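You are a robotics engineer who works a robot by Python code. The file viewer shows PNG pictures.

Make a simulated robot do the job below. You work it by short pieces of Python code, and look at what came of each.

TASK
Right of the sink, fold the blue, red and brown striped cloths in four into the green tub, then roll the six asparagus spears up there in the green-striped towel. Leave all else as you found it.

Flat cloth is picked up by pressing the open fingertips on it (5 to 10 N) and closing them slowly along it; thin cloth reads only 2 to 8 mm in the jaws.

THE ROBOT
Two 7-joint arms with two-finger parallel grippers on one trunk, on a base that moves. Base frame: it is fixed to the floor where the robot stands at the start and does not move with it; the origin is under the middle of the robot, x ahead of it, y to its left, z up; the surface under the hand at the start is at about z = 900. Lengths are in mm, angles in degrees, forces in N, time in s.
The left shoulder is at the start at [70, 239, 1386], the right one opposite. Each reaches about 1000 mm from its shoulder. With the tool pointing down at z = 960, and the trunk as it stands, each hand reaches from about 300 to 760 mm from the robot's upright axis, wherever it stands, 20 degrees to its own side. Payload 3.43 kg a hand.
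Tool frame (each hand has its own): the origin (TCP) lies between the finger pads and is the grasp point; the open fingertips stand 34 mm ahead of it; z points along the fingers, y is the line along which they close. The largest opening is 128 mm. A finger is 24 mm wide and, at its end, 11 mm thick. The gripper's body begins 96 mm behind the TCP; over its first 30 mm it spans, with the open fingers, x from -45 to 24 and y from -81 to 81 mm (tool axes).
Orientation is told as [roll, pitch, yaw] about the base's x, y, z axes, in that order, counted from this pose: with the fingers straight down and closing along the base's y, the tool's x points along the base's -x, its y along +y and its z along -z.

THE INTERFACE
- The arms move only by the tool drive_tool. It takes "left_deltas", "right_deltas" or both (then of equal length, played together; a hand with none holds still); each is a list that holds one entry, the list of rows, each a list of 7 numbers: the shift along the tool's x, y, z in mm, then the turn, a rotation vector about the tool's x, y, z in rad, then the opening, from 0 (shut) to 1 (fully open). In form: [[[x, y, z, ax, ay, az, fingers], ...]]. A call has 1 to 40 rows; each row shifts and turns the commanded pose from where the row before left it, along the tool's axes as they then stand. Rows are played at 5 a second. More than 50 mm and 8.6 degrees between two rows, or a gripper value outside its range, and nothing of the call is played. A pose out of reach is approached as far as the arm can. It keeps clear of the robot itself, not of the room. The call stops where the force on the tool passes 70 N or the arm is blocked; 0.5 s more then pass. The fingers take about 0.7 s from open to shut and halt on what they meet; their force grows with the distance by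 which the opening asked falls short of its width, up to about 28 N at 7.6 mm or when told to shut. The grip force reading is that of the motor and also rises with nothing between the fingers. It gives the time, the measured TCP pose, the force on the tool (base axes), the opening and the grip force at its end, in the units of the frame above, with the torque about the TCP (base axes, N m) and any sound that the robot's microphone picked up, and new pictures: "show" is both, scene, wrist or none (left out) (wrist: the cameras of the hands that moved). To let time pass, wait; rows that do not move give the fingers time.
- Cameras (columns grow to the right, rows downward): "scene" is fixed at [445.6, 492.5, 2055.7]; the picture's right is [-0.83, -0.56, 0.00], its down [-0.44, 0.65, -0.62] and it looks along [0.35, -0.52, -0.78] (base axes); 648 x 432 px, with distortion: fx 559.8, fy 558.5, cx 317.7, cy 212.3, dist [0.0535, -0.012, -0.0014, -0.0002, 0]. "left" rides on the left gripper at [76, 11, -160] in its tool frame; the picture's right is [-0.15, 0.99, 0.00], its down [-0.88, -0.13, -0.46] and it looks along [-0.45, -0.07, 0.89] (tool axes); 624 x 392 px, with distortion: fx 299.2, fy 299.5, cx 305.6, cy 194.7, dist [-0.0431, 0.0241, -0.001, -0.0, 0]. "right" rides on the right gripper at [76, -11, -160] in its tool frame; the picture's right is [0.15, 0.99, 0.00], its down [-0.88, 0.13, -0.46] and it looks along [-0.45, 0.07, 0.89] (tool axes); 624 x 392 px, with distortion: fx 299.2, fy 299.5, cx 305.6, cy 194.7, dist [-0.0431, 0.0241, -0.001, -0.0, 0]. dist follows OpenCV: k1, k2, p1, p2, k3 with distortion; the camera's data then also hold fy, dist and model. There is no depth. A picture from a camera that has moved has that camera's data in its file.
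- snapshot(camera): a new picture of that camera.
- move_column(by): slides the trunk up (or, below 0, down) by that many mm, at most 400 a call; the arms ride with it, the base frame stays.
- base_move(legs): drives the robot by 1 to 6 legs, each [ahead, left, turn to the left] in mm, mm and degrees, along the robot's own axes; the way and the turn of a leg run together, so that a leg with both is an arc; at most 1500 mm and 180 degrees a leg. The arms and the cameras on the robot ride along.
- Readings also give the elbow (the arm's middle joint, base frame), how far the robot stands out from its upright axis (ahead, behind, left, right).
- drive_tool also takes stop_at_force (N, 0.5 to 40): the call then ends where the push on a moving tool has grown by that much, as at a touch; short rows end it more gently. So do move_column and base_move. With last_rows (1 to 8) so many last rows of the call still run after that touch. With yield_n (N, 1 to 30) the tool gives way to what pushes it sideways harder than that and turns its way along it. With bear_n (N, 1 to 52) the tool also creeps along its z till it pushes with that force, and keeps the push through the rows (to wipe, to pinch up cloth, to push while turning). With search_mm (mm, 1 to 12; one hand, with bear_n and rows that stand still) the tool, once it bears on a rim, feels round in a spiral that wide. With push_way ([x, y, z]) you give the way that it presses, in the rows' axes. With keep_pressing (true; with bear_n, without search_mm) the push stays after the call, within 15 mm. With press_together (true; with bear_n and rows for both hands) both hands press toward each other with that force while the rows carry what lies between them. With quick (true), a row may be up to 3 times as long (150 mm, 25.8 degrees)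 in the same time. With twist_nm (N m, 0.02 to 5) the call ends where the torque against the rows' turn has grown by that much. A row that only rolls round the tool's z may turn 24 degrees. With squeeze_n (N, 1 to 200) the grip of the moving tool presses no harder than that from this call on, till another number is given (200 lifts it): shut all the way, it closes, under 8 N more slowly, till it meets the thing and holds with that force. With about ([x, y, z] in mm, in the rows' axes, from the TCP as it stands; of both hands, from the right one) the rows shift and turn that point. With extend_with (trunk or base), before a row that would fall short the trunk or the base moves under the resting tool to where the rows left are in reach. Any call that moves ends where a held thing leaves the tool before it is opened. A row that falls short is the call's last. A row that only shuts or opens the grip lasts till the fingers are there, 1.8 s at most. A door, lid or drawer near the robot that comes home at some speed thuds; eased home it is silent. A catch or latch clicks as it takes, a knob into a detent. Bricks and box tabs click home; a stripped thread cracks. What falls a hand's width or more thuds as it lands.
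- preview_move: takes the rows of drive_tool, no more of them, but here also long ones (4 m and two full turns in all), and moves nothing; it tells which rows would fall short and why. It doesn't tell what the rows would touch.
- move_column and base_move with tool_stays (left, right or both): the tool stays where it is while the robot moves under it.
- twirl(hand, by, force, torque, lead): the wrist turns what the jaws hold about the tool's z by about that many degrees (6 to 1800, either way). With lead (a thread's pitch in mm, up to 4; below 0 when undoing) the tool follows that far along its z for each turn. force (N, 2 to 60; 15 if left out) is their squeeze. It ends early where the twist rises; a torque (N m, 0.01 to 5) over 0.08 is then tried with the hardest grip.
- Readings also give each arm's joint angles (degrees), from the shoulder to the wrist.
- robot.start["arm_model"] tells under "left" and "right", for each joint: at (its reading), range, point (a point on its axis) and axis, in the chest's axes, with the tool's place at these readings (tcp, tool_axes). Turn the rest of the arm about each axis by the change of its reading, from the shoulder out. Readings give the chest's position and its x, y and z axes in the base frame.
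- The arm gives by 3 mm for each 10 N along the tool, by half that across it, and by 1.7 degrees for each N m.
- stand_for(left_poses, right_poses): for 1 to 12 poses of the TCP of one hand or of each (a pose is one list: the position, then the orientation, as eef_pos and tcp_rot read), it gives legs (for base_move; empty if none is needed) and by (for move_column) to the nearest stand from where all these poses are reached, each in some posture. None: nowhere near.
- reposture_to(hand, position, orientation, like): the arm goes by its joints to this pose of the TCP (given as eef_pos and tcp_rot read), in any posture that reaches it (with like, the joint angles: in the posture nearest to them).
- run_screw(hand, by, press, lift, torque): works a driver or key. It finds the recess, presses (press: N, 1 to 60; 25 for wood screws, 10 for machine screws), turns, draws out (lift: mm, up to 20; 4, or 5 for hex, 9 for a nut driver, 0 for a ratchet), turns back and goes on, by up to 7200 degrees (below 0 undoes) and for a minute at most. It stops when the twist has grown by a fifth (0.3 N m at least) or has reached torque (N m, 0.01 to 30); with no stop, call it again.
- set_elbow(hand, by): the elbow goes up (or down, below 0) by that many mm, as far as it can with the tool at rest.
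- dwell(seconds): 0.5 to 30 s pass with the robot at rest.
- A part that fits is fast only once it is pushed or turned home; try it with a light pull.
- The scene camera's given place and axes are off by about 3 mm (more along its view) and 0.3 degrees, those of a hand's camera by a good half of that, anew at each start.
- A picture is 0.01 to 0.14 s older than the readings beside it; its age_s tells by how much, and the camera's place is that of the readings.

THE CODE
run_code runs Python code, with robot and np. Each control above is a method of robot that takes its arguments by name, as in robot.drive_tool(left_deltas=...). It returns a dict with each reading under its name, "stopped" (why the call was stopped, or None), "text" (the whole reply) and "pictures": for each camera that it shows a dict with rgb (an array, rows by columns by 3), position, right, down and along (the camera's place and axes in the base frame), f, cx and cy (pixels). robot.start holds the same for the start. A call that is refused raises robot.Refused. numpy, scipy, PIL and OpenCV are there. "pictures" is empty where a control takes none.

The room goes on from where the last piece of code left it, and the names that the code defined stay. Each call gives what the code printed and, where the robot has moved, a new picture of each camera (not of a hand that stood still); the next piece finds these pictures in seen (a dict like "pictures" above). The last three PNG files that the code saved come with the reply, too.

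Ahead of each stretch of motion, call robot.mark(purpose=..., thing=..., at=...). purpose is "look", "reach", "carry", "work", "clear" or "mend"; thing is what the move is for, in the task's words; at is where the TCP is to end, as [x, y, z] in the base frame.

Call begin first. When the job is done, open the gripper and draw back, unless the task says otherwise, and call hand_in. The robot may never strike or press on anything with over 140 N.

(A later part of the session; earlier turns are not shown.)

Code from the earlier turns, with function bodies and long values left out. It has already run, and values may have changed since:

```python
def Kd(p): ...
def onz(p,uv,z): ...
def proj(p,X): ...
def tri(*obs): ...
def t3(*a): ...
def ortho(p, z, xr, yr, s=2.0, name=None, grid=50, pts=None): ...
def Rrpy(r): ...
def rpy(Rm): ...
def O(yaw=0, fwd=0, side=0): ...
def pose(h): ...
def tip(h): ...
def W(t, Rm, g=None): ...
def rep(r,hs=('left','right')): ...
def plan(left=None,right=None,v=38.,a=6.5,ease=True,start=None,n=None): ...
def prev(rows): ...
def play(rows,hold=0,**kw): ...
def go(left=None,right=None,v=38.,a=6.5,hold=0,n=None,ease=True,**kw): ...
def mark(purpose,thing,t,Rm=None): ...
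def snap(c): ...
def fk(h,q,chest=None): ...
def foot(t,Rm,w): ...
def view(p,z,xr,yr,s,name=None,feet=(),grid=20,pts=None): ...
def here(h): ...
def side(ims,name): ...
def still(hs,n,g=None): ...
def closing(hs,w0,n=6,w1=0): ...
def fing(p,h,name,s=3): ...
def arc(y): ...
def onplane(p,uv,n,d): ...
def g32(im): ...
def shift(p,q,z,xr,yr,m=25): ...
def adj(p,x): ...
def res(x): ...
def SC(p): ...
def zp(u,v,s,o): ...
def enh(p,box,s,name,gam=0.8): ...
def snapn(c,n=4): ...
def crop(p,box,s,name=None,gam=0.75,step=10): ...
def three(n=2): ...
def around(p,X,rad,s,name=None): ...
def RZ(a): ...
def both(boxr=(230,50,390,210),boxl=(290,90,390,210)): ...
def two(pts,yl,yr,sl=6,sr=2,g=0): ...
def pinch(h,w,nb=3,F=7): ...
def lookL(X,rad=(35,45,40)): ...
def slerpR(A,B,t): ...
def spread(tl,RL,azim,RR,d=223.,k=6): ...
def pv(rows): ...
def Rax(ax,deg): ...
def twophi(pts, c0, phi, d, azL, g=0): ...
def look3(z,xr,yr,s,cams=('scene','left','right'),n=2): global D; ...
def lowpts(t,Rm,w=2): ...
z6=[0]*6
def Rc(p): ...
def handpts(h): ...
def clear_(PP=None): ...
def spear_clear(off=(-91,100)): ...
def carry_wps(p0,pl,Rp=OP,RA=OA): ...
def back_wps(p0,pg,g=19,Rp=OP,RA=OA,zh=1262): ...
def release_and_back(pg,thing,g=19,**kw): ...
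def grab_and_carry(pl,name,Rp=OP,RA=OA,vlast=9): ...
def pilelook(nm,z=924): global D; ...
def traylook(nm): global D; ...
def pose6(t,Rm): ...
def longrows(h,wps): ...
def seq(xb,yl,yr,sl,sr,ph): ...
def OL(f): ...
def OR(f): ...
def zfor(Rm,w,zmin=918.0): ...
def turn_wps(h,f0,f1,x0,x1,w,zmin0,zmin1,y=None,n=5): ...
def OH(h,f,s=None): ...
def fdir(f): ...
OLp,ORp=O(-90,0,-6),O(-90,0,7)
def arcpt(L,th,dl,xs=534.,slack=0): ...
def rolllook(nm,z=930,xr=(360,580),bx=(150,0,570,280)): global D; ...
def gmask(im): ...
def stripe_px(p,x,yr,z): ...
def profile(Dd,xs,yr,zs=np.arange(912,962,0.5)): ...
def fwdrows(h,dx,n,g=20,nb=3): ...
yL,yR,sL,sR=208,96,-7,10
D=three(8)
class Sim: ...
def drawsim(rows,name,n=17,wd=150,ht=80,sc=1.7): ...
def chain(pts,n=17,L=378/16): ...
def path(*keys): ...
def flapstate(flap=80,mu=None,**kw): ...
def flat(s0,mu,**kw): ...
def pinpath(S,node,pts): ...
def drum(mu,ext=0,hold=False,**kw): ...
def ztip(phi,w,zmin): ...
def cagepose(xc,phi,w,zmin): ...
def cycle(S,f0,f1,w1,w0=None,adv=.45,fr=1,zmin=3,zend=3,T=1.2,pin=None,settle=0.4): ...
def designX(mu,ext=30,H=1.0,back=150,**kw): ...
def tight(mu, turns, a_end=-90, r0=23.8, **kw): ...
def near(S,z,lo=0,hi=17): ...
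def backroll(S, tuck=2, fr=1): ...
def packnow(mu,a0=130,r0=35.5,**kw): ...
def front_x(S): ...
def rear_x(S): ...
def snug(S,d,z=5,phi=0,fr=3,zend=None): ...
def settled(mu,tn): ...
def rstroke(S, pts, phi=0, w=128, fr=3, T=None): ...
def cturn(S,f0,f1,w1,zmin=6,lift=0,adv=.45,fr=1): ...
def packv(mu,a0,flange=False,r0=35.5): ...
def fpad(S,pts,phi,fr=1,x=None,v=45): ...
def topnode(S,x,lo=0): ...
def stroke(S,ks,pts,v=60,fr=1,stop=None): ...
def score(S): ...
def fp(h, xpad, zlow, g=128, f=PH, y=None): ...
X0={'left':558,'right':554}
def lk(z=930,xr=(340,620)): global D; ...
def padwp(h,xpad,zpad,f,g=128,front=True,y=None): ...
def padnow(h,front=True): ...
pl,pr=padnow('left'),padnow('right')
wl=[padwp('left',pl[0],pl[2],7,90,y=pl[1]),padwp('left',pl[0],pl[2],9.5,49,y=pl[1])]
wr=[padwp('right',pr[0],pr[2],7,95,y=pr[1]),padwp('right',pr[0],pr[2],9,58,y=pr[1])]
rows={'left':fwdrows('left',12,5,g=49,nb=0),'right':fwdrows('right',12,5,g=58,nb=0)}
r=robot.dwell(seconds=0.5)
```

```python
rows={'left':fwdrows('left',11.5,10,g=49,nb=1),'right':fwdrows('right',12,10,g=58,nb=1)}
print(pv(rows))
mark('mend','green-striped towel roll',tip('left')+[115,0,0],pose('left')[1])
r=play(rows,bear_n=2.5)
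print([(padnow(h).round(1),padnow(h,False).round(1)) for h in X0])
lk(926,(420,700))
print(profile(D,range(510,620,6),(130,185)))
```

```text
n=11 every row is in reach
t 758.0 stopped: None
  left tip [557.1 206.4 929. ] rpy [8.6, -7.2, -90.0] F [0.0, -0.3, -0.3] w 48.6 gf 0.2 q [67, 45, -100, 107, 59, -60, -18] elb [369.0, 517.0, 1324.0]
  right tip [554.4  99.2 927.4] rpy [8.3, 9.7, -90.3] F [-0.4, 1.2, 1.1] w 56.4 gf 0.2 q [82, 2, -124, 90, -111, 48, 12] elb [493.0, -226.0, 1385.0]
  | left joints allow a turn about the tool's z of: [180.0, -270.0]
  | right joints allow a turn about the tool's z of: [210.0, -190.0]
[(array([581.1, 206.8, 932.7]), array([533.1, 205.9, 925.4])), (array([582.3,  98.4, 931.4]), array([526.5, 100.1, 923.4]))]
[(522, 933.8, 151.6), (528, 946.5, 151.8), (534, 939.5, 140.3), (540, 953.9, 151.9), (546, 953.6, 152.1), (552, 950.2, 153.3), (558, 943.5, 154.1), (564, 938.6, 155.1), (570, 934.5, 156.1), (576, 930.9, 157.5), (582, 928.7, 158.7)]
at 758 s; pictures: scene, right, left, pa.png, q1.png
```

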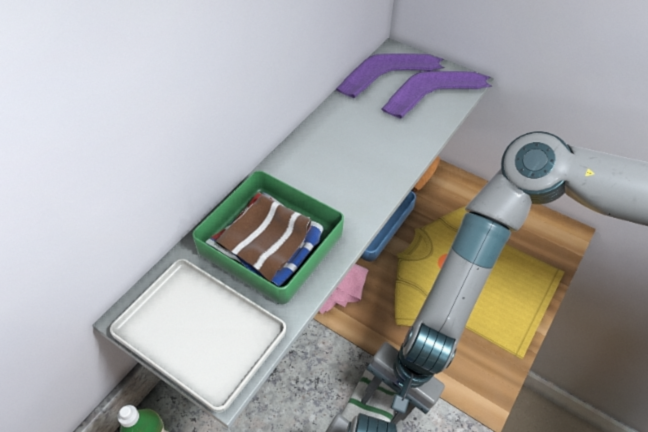

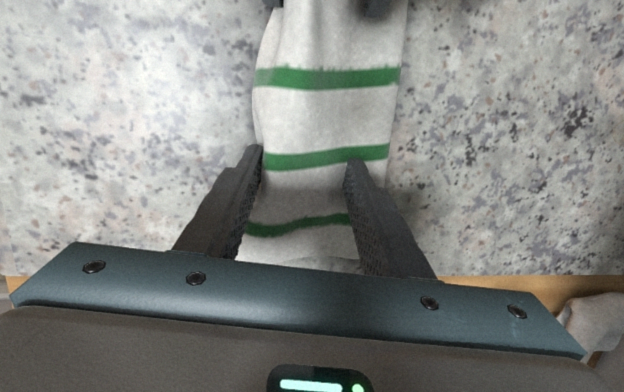

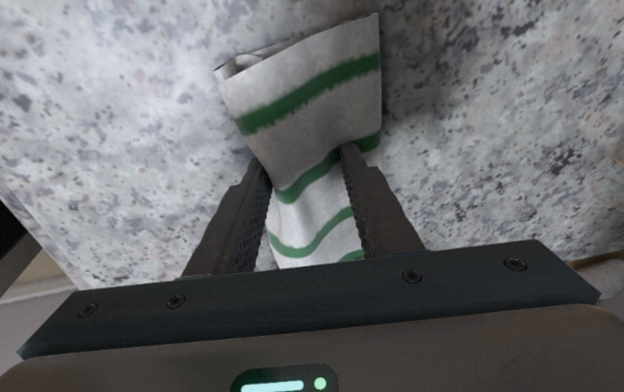

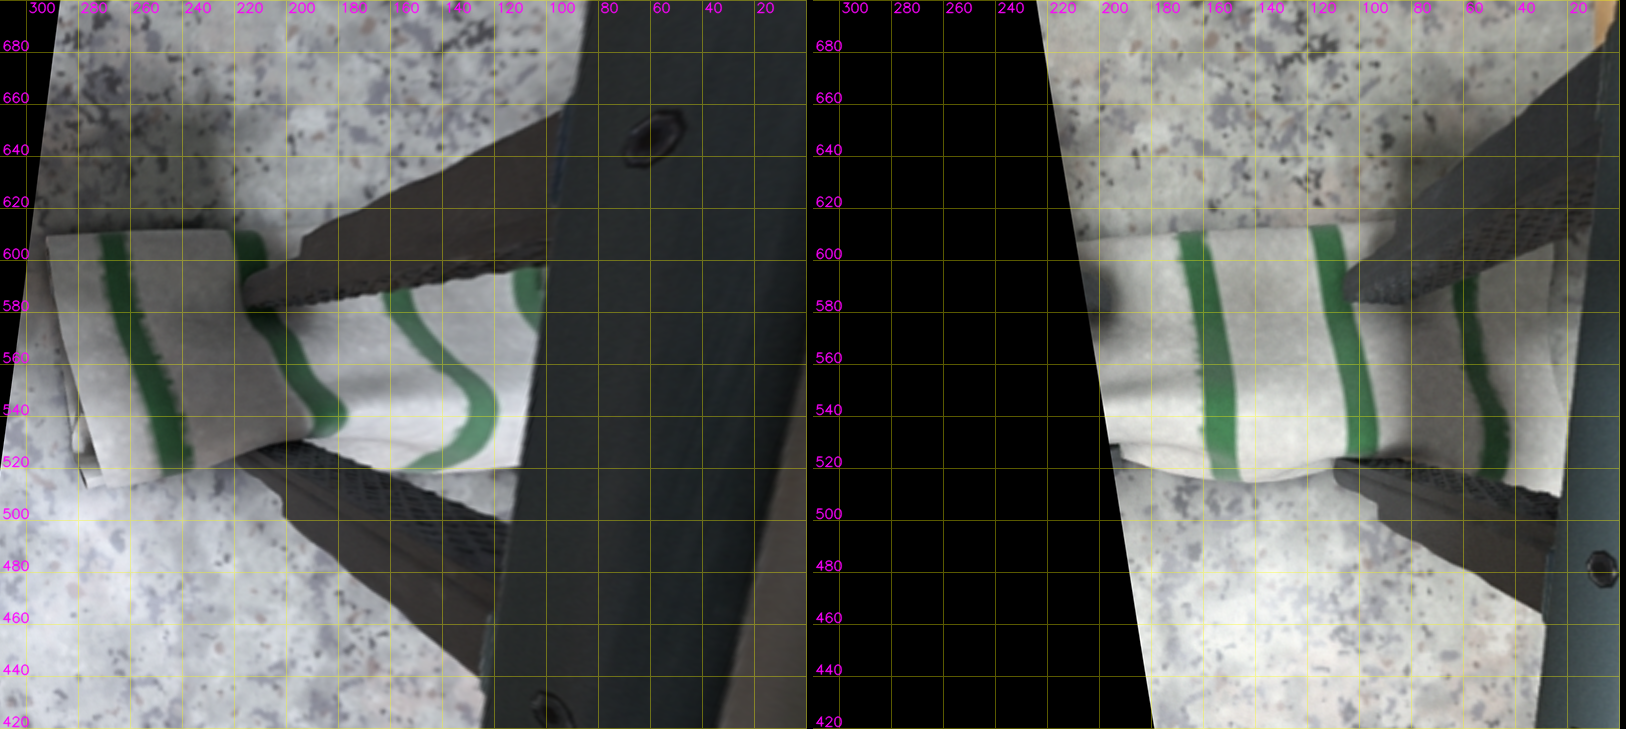

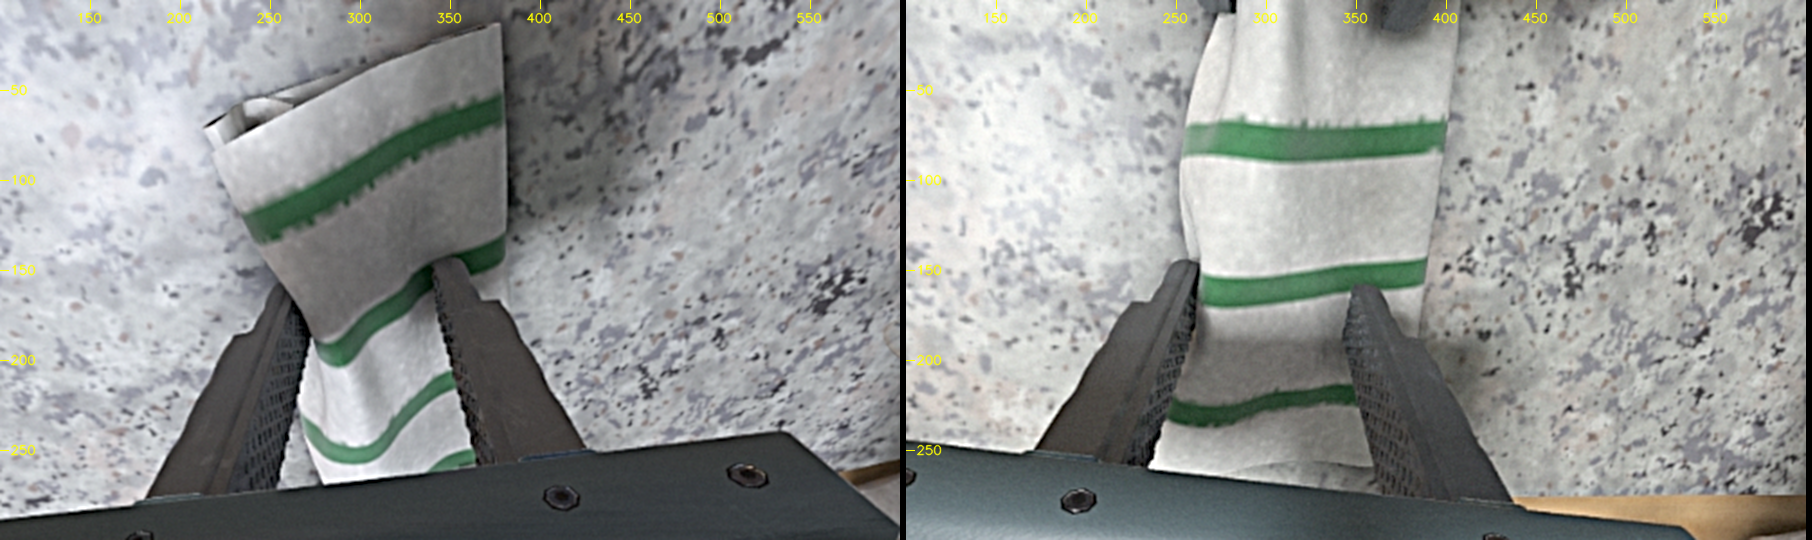

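```python
tl,tr=tip('left'),tip('right')
wl=[W(tl+[0,0,7],OL(8),64),W(tl+[4,1,36],OL(6),64),W((585,yL,975),OL(2),30)]
wr=[W(tr+[0,0,7],OR(8),70),W(tr+[4,-1,36],OR(6),70),W((585,yR,975),OR(2),30)]
rows=plan(wl,wr,v=[4,14,16],a=3)
print(pv(rows),clear_())
mark('reach','green-striped towel',wl[-1][0],wl[-1][1])
r=play(rows,squeeze_n=200)
lk(926,(420,700))
print(profile(D,range(510,620,5),(130,185)))
```

```text
n=8 every row is in reach {}
t 760.6 stopped: None
  left tip [584.6 208.8 975.6] rpy [2.2, -6.8, -89.7] F [0.9, -0.4, -0.4] w 29.4 gf 0.0 q [72, 43, -98, 101, 74, -66, -28] elb [389.0, 506.0, 1352.0]
  right tip [584.2  96.7 975.1] rpy [1.8, 10.2, -89.9] F [0.8, 1.1, -0.2] w 29.9 gf 0.0 q [85, 4, -118, 84, -93, 50, -8] elb [497.0, -239.0, 1408.0]
  | left joints allow a turn about the tool's z of: [140.0, -210.0]
  | right joints allow a turn about the tool's z of: [180.0, -160.0]
[(510, 927.2, 151.2), (560, 931.8, 155.2), (565, 939.9, 162.0), (570, 930.9, 157.3), (575, 928.7, 157.6), (580, 928.0, 158.5), (585, 949.2, 167.5), (590, 954.7, 158.0), (595, 959.3, 158.9), (600, 938.3, 168.4)]
at 761 s; pictures: scene, right, left, pa.png, q1.png
```

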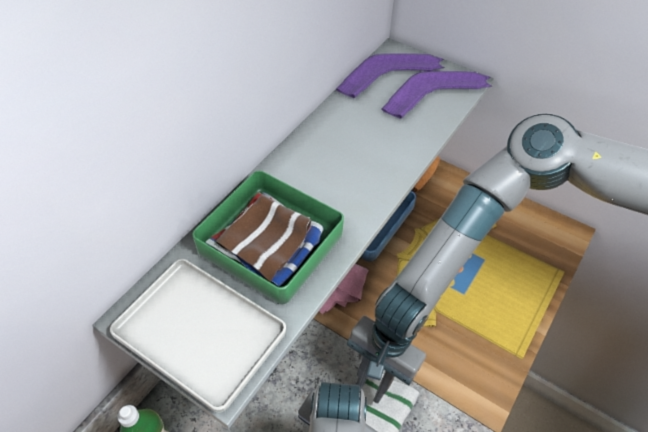

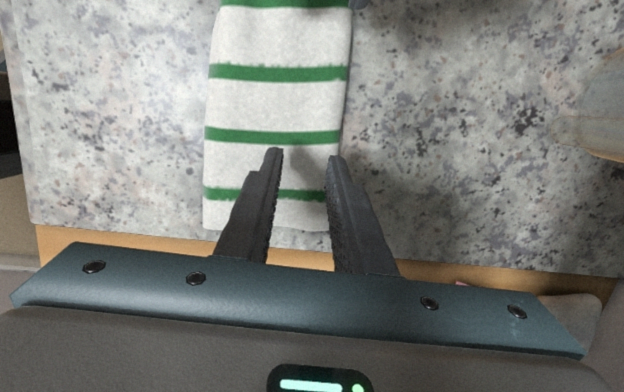

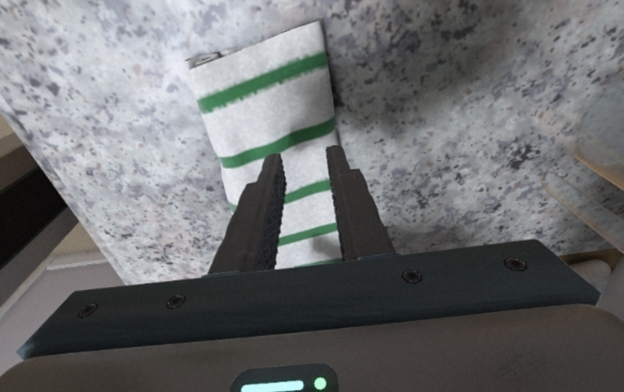

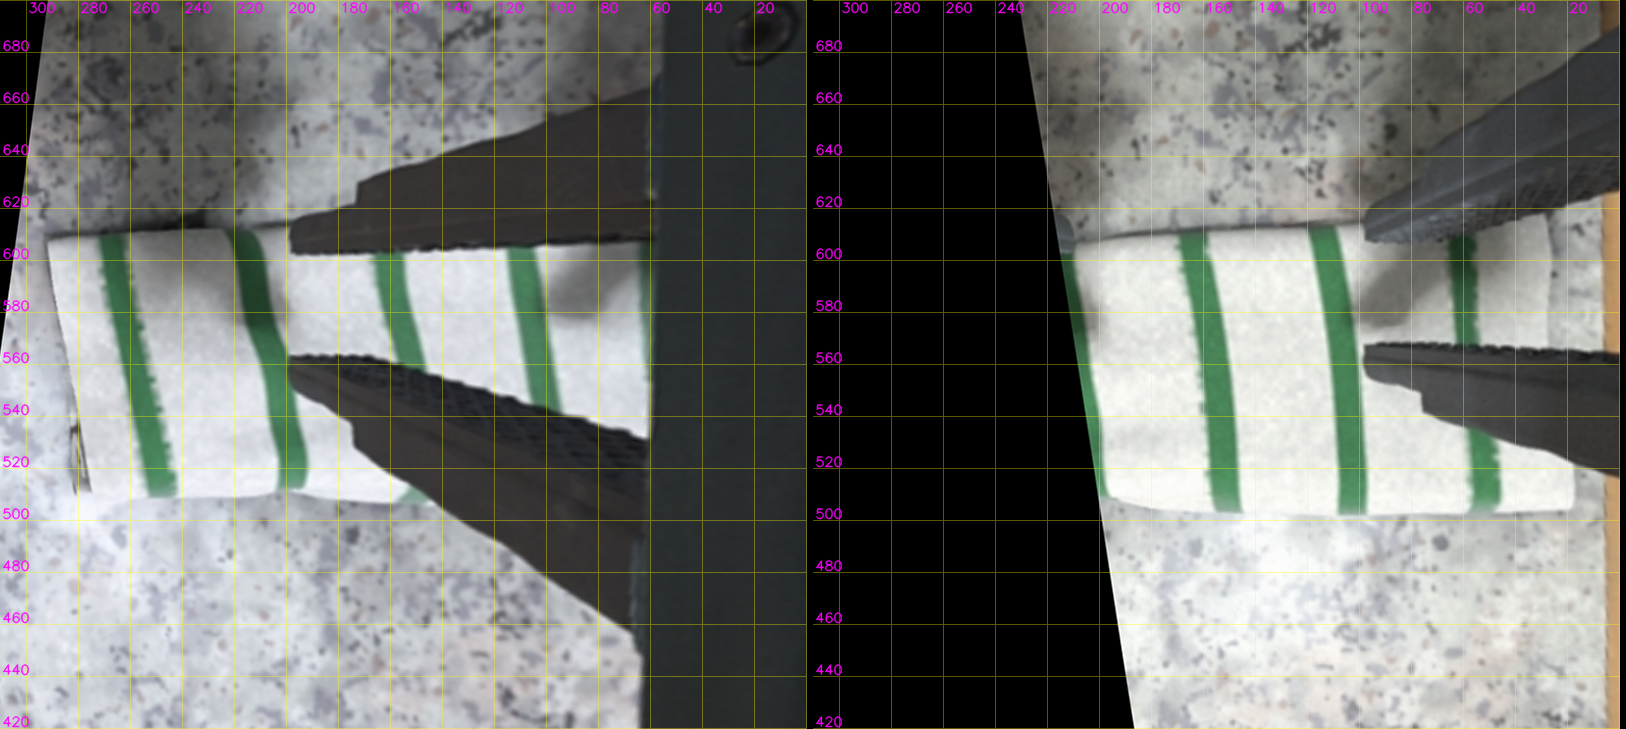

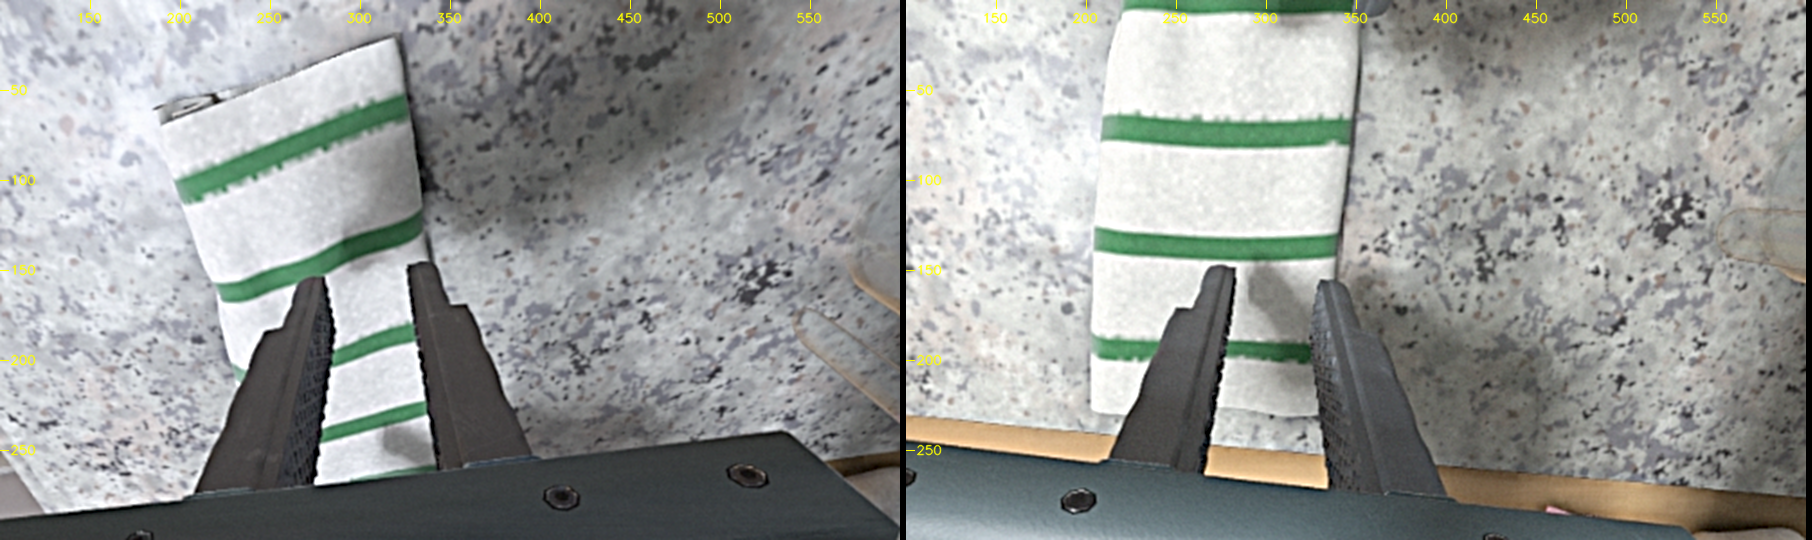

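```python
wl=[W((590,yL,945),OLp,32),W((591,yL,921.5),OLp,32)]
wr=[W((592,yR,945),ORp,32),W((594,yR,921.5),ORp,32)]
rows=plan(wl,wr,v=[16,9],a=3)
print(pv(rows),clear_())
mark('reach','green-striped towel',wl[-1][0],wl[-1][1])
r=play(rows)
seq=[z6+[32/128]]*3+[z6+[18/128],z6+[0.]]
mark('work','green-striped towel',wl[-1][0],wl[-1][1])
r=play({'left':seq,'right':seq},bear_n=7,squeeze_n=200)
lk(922,(440,720))
```

```text
n=7 every row is in reach {}
t 763.7 stopped: None
  left tip [591.  207.2 931.8] rpy [-0.5, -5.8, -90.0] F [-0.5, 1.5, 21.2] w 30.4 gf 1.0 q [69, 38, -99, 92, 76, -65, -34] elb [401.0, 481.0, 1330.0]
  right tip [594.2  95.6 930.8] rpy [0.1, 6.6, -90.1] F [-0.6, -0.6, 19.8] w 30.4 gf 0.9 q [80, 0, -120, 72, -89, 52, -15] elb [490.0, -207.0, 1374.0]
  | left joints allow a turn about the tool's z of: [140.0, -210.0]
  | right joints allow a turn about the tool's z of: [190.0, -150.0]
t 770.2 stopped: None
  left tip [591.7 207.2 933.1] rpy [0.2, -6.2, -90.2] F [0.2, -0.6, 6.9] w 2.6 gf 9.0 q [69, 39, -99, 93, 75, -64, -33] elb [398.0, 485.0, 1331.0]
  right tip [594.8  95.3 932.9] rpy [0.2, 6.9, -90.3] F [-0.2, 0.4, 7.6] w 2.1 gf 19.4 q [81, 0, -120, 74, -89, 52, -14] elb [491.0, -211.0, 1377.0]
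  | left_mean force: [-0.07, -0.33, 7.89]
  | right_mean force: [-0.01, 0.63, 7.97]
  | left joints allow a turn about the tool's z of: [140.0, -210.0]
  | right joints allow a turn about the tool's z of: [190.0, -150.0]
at 773 s; pictures: scene, right, left, pa.png, q1.png
```

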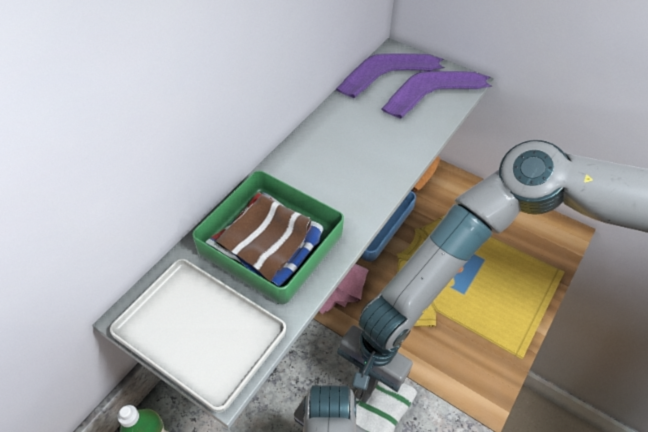

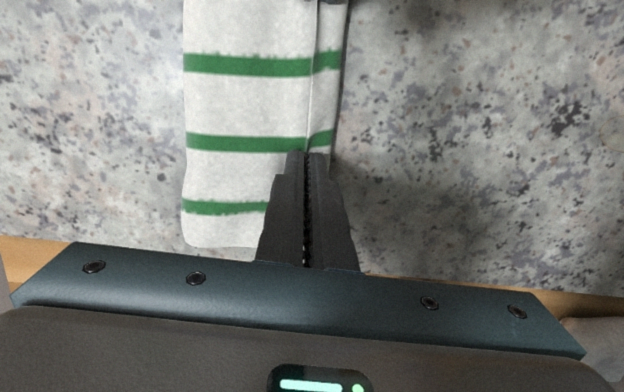

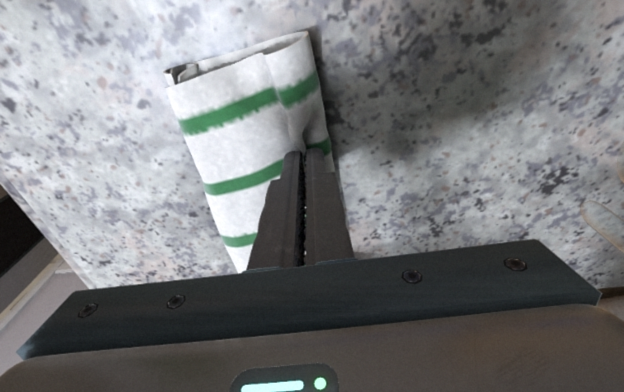

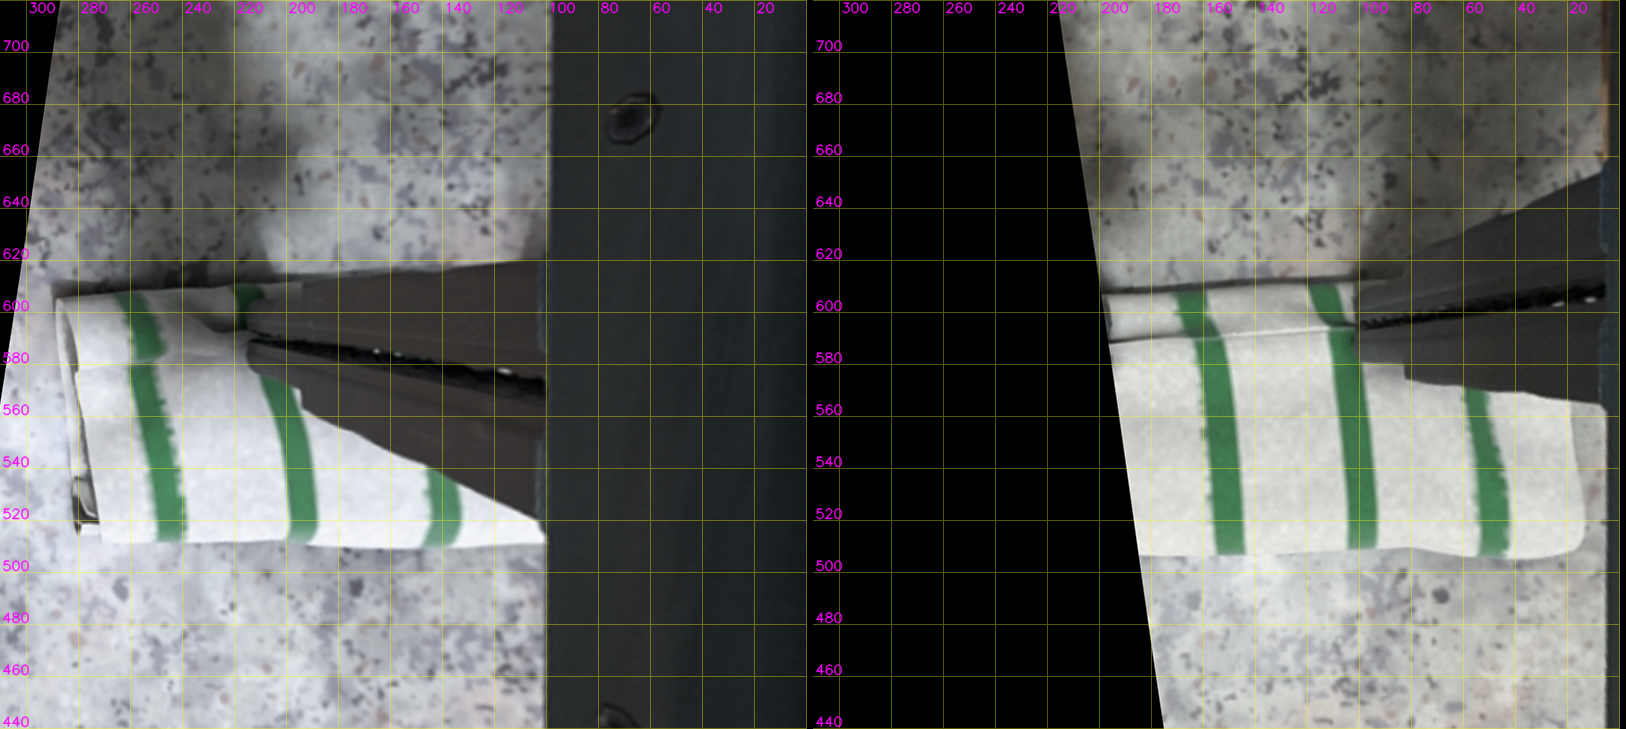

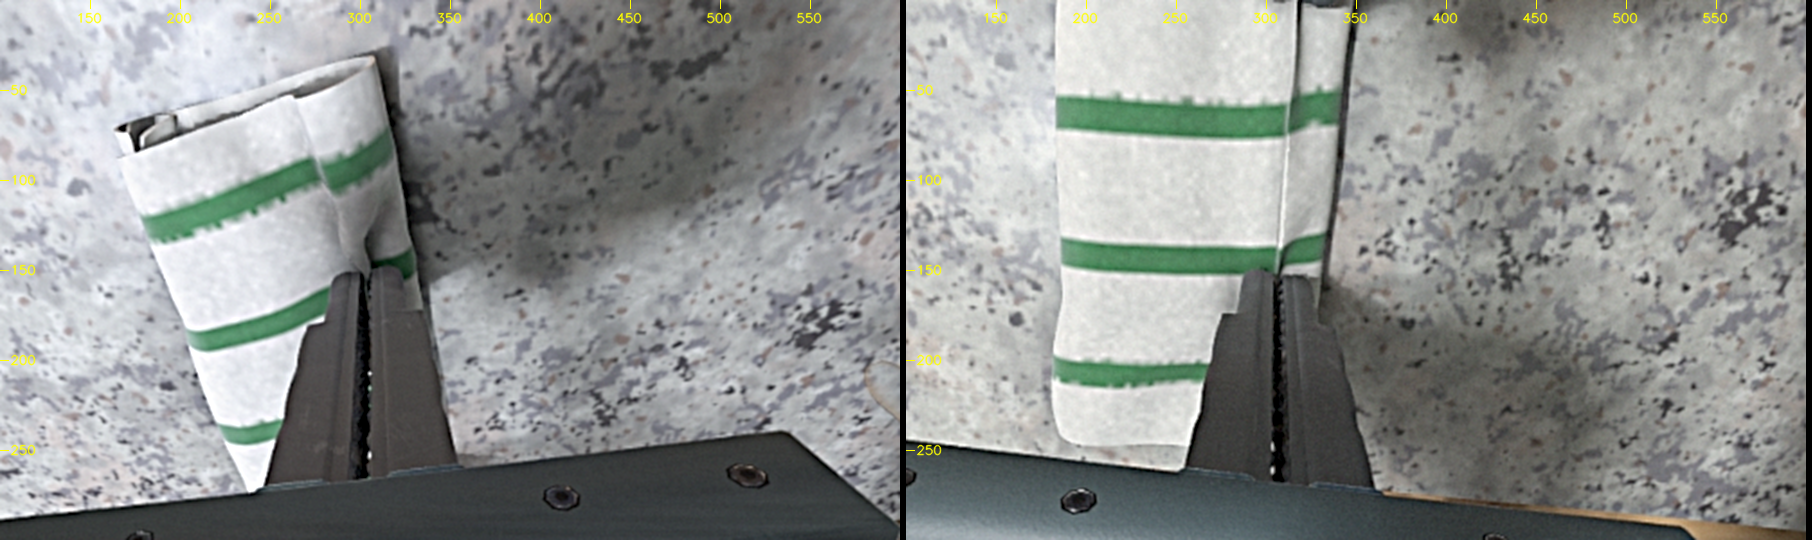

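```python
tl,tr=tip('left'),tip('right')
pts=[(-6,941),(-30,950),(-65,956),(-100,957),(-128,955)]
wl=[W((tl[0]+a,tl[1],b),OLp) for a,b in pts];wr=[W((tr[0]+a,tr[1],b),ORp) for a,b in pts]
rows=plan(wl,wr,v=11,a=3)
print(pv(rows),clear_())
mark('work','green-striped towel roll',wl[-1][0],wl[-1][1])
r=play(rows)
lk(920,(380,660))
```

```text
n=14 every row is in reach {}
t 776.9 stopped: None
  left tip [463.6 208.1 952.2] rpy [-0.1, -6.0, -89.7] F [0.9, -3.0, -0.3] w 2.3 gf 8.8 q [67, 48, -101, 118, 64, -68, -14] elb [354.0, 536.0, 1334.0]
  right tip [466.2  94.3 951.7] rpy [0.3, 7.0, -89.7] F [0.8, 3.2, -0.6] w 2.1 gf 19.2 q [85, 1, -124, 100, -105, 51, 15] elb [496.0, -222.0, 1406.0]
  | left joints allow a turn about the tool's z of: [170.0, -200.0]
  | right joints allow a turn about the tool's z of: [210.0, -190.0]
at 777 s; pictures: scene, right, left, pa.png, q1.png
```

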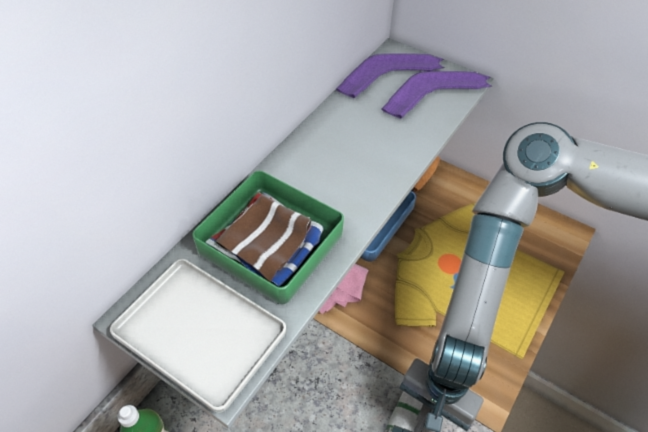

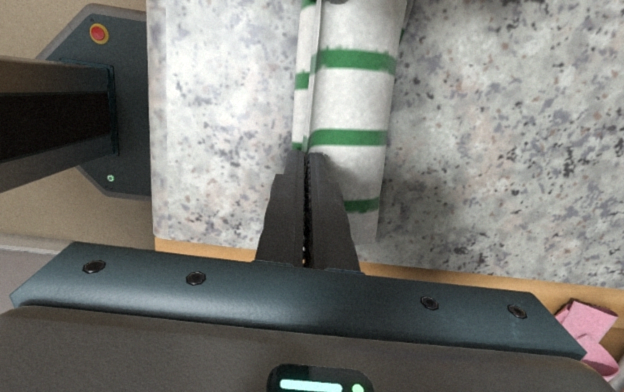

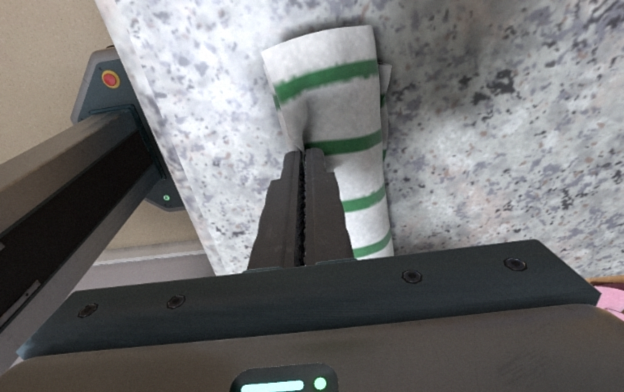

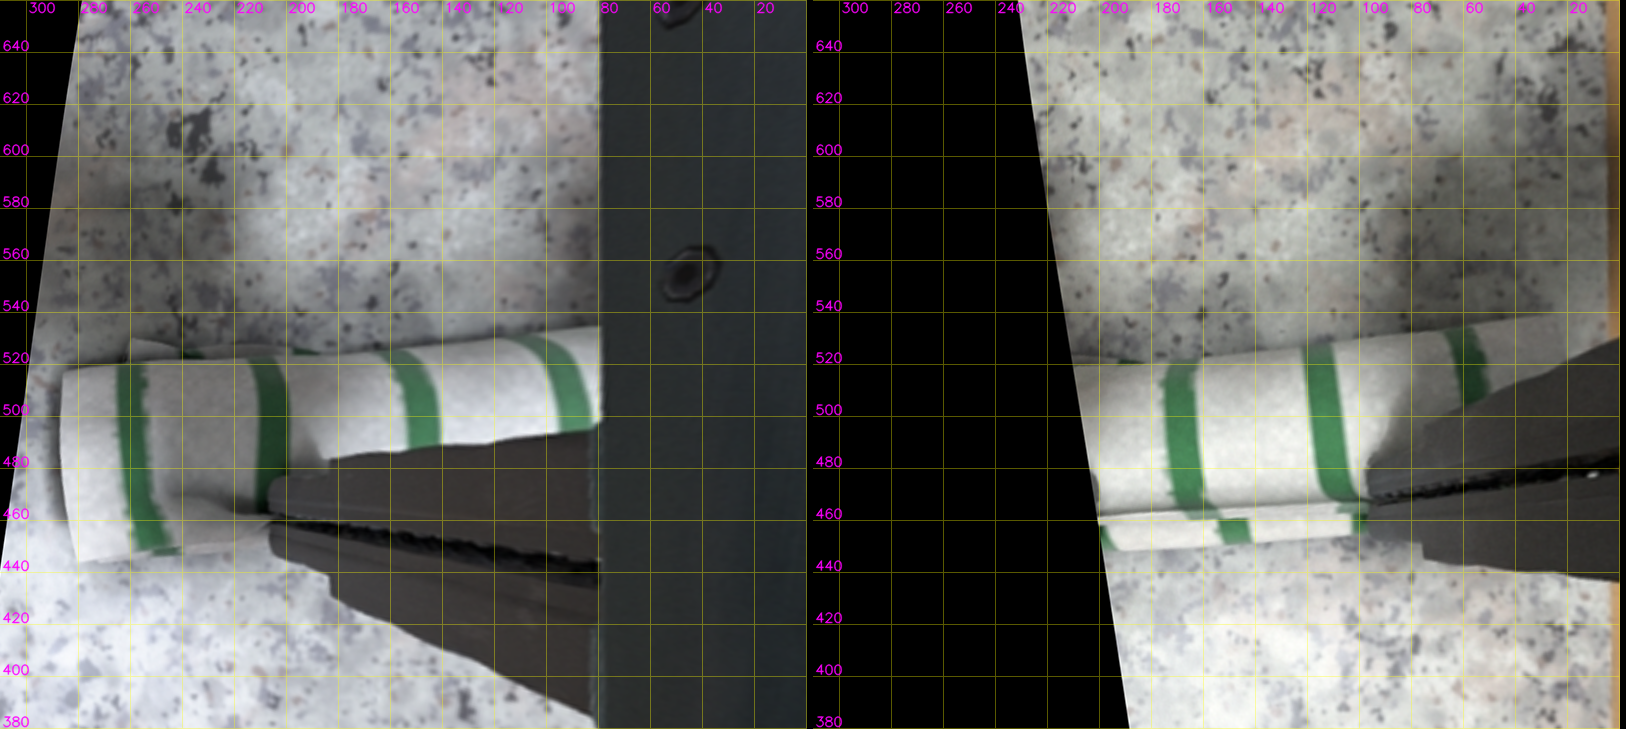

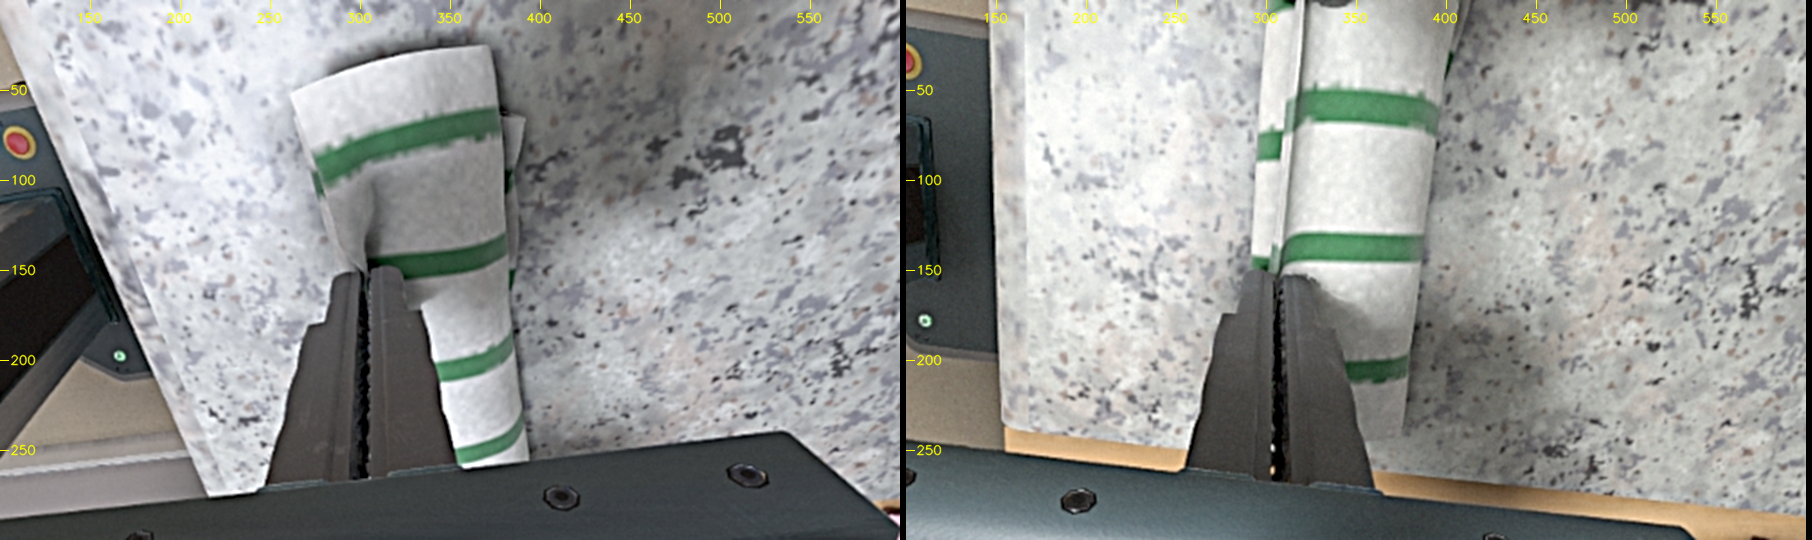

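```python
tl,tr=tip('left'),tip('right')
pts=[(-20,950),(-36,941),(-44,927)]
wl=[W((tl[0]+a,tl[1]-0.4*k,b),OLp) for k,(a,b) in enumerate(pts)];wr=[W((tr[0]+a,tr[1]+0.4*k,b),ORp) for k,(a,b) in enumerate(pts)]
rows=plan(wl,wr,v=10,a=3)
print(pv(rows),clear_())
mark('work','green-striped towel roll',wl[-1][0],wl[-1][1])
r=play(rows)
lk(920,(340,620))
```

```text
n=7 every row is in reach {}
t 778.6 stopped: None
  left tip [418.7 207.7 927.6] rpy [-0.2, -6.1, -90.2] F [0.5, -1.9, 0.8] w 2.3 gf 8.8 q [63, 49, -103, 122, 57, -67, -10] elb [337.0, 543.0, 1314.0]
  right tip [422.3  95.1 927.6] rpy [-0.5, 7.2, -89.8] F [0.4, 1.7, 1.0] w 2.1 gf 19.4 q [82, 0, -125, 103, -111, 52, 22] elb [491.0, -216.0, 1380.0]
  | left joints allow a turn about the tool's z of: [180.0, -220.0]
  | right joints allow a turn about the tool's z of: [210.0, -210.0]
at 779 s; pictures: scene, right, left, pa.png, q1.png
```

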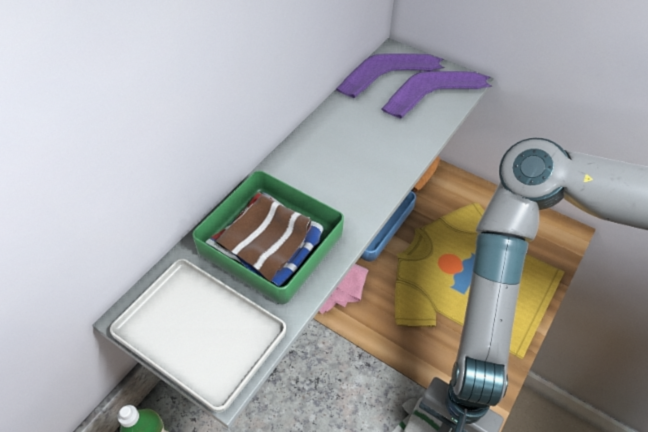

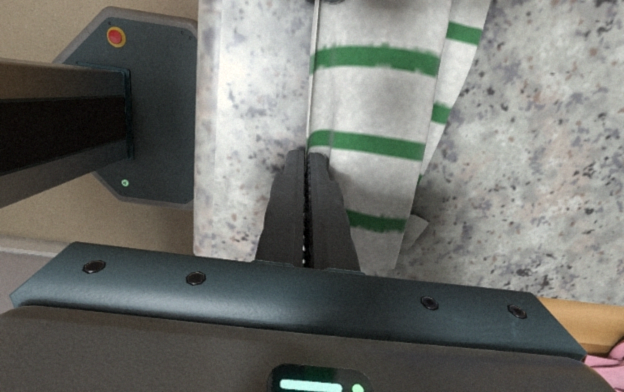

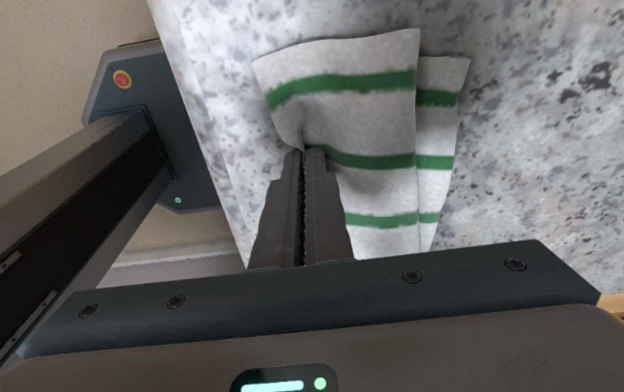

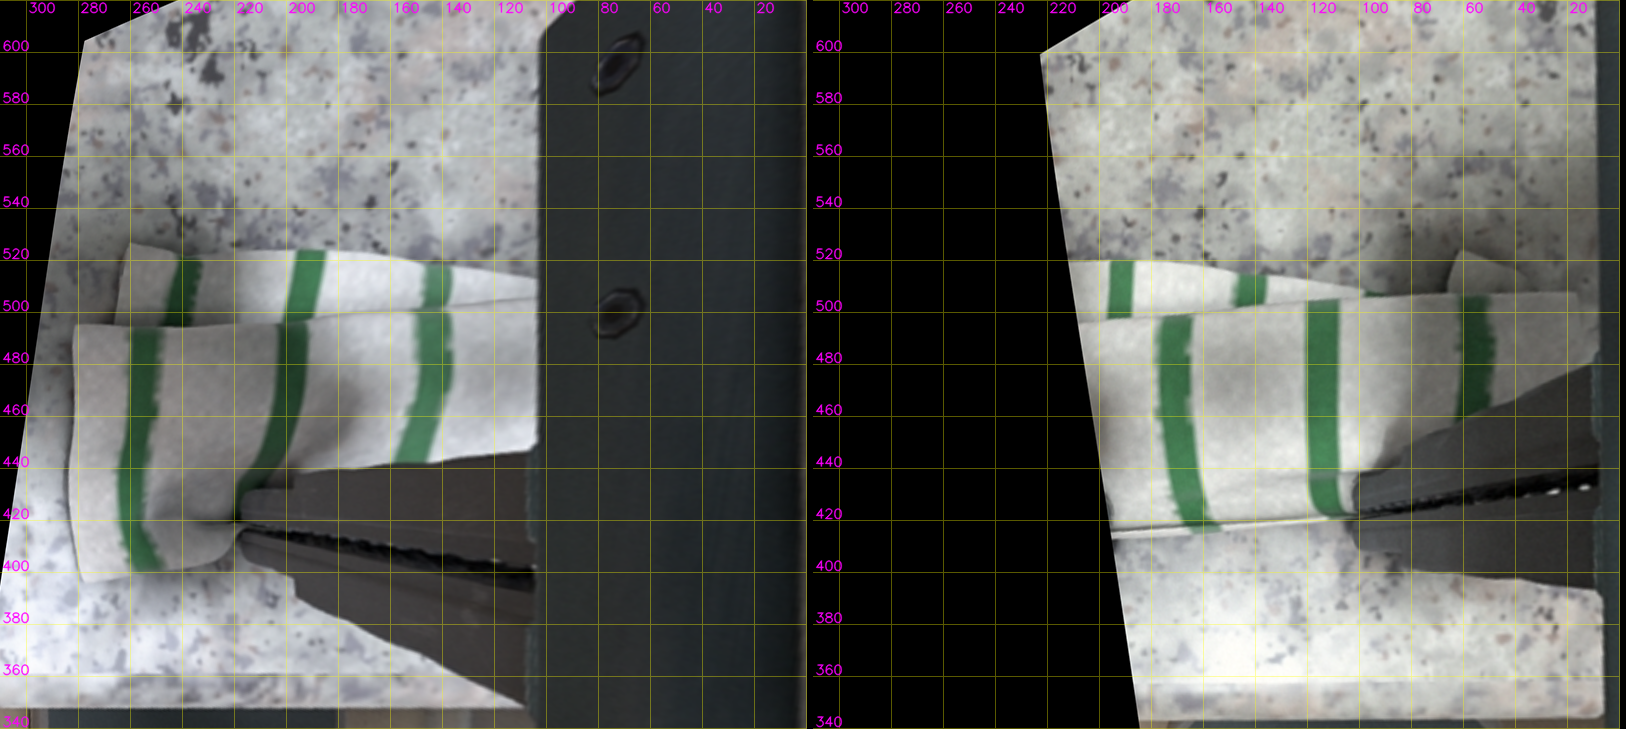

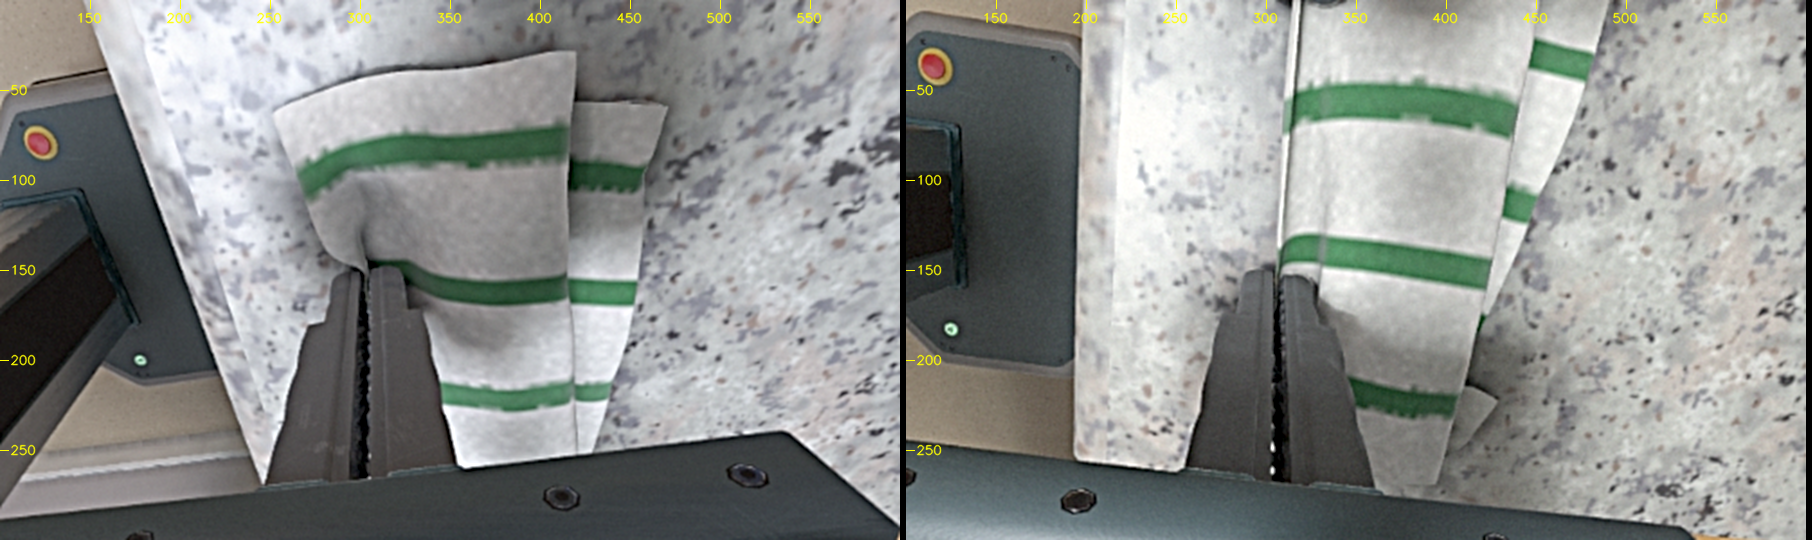

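```python
D=three(10)
side([crop(D['left'],(385,40,490,260),4.6,step=25,gam=1.0),crop(D['right'],(380,0,500,280),3.62,step=25,gam=1.0),crop(D['right'],(385,170,450,270),10.1,step=25,gam=0.7)],'q1.png')
print(D['left']['position'],D['right']['position'])
```

```text
[ 430.7  303.8 1111.5] [ 412.9  144.8 1128.9]
at 779 s; pictures: q1.png
```

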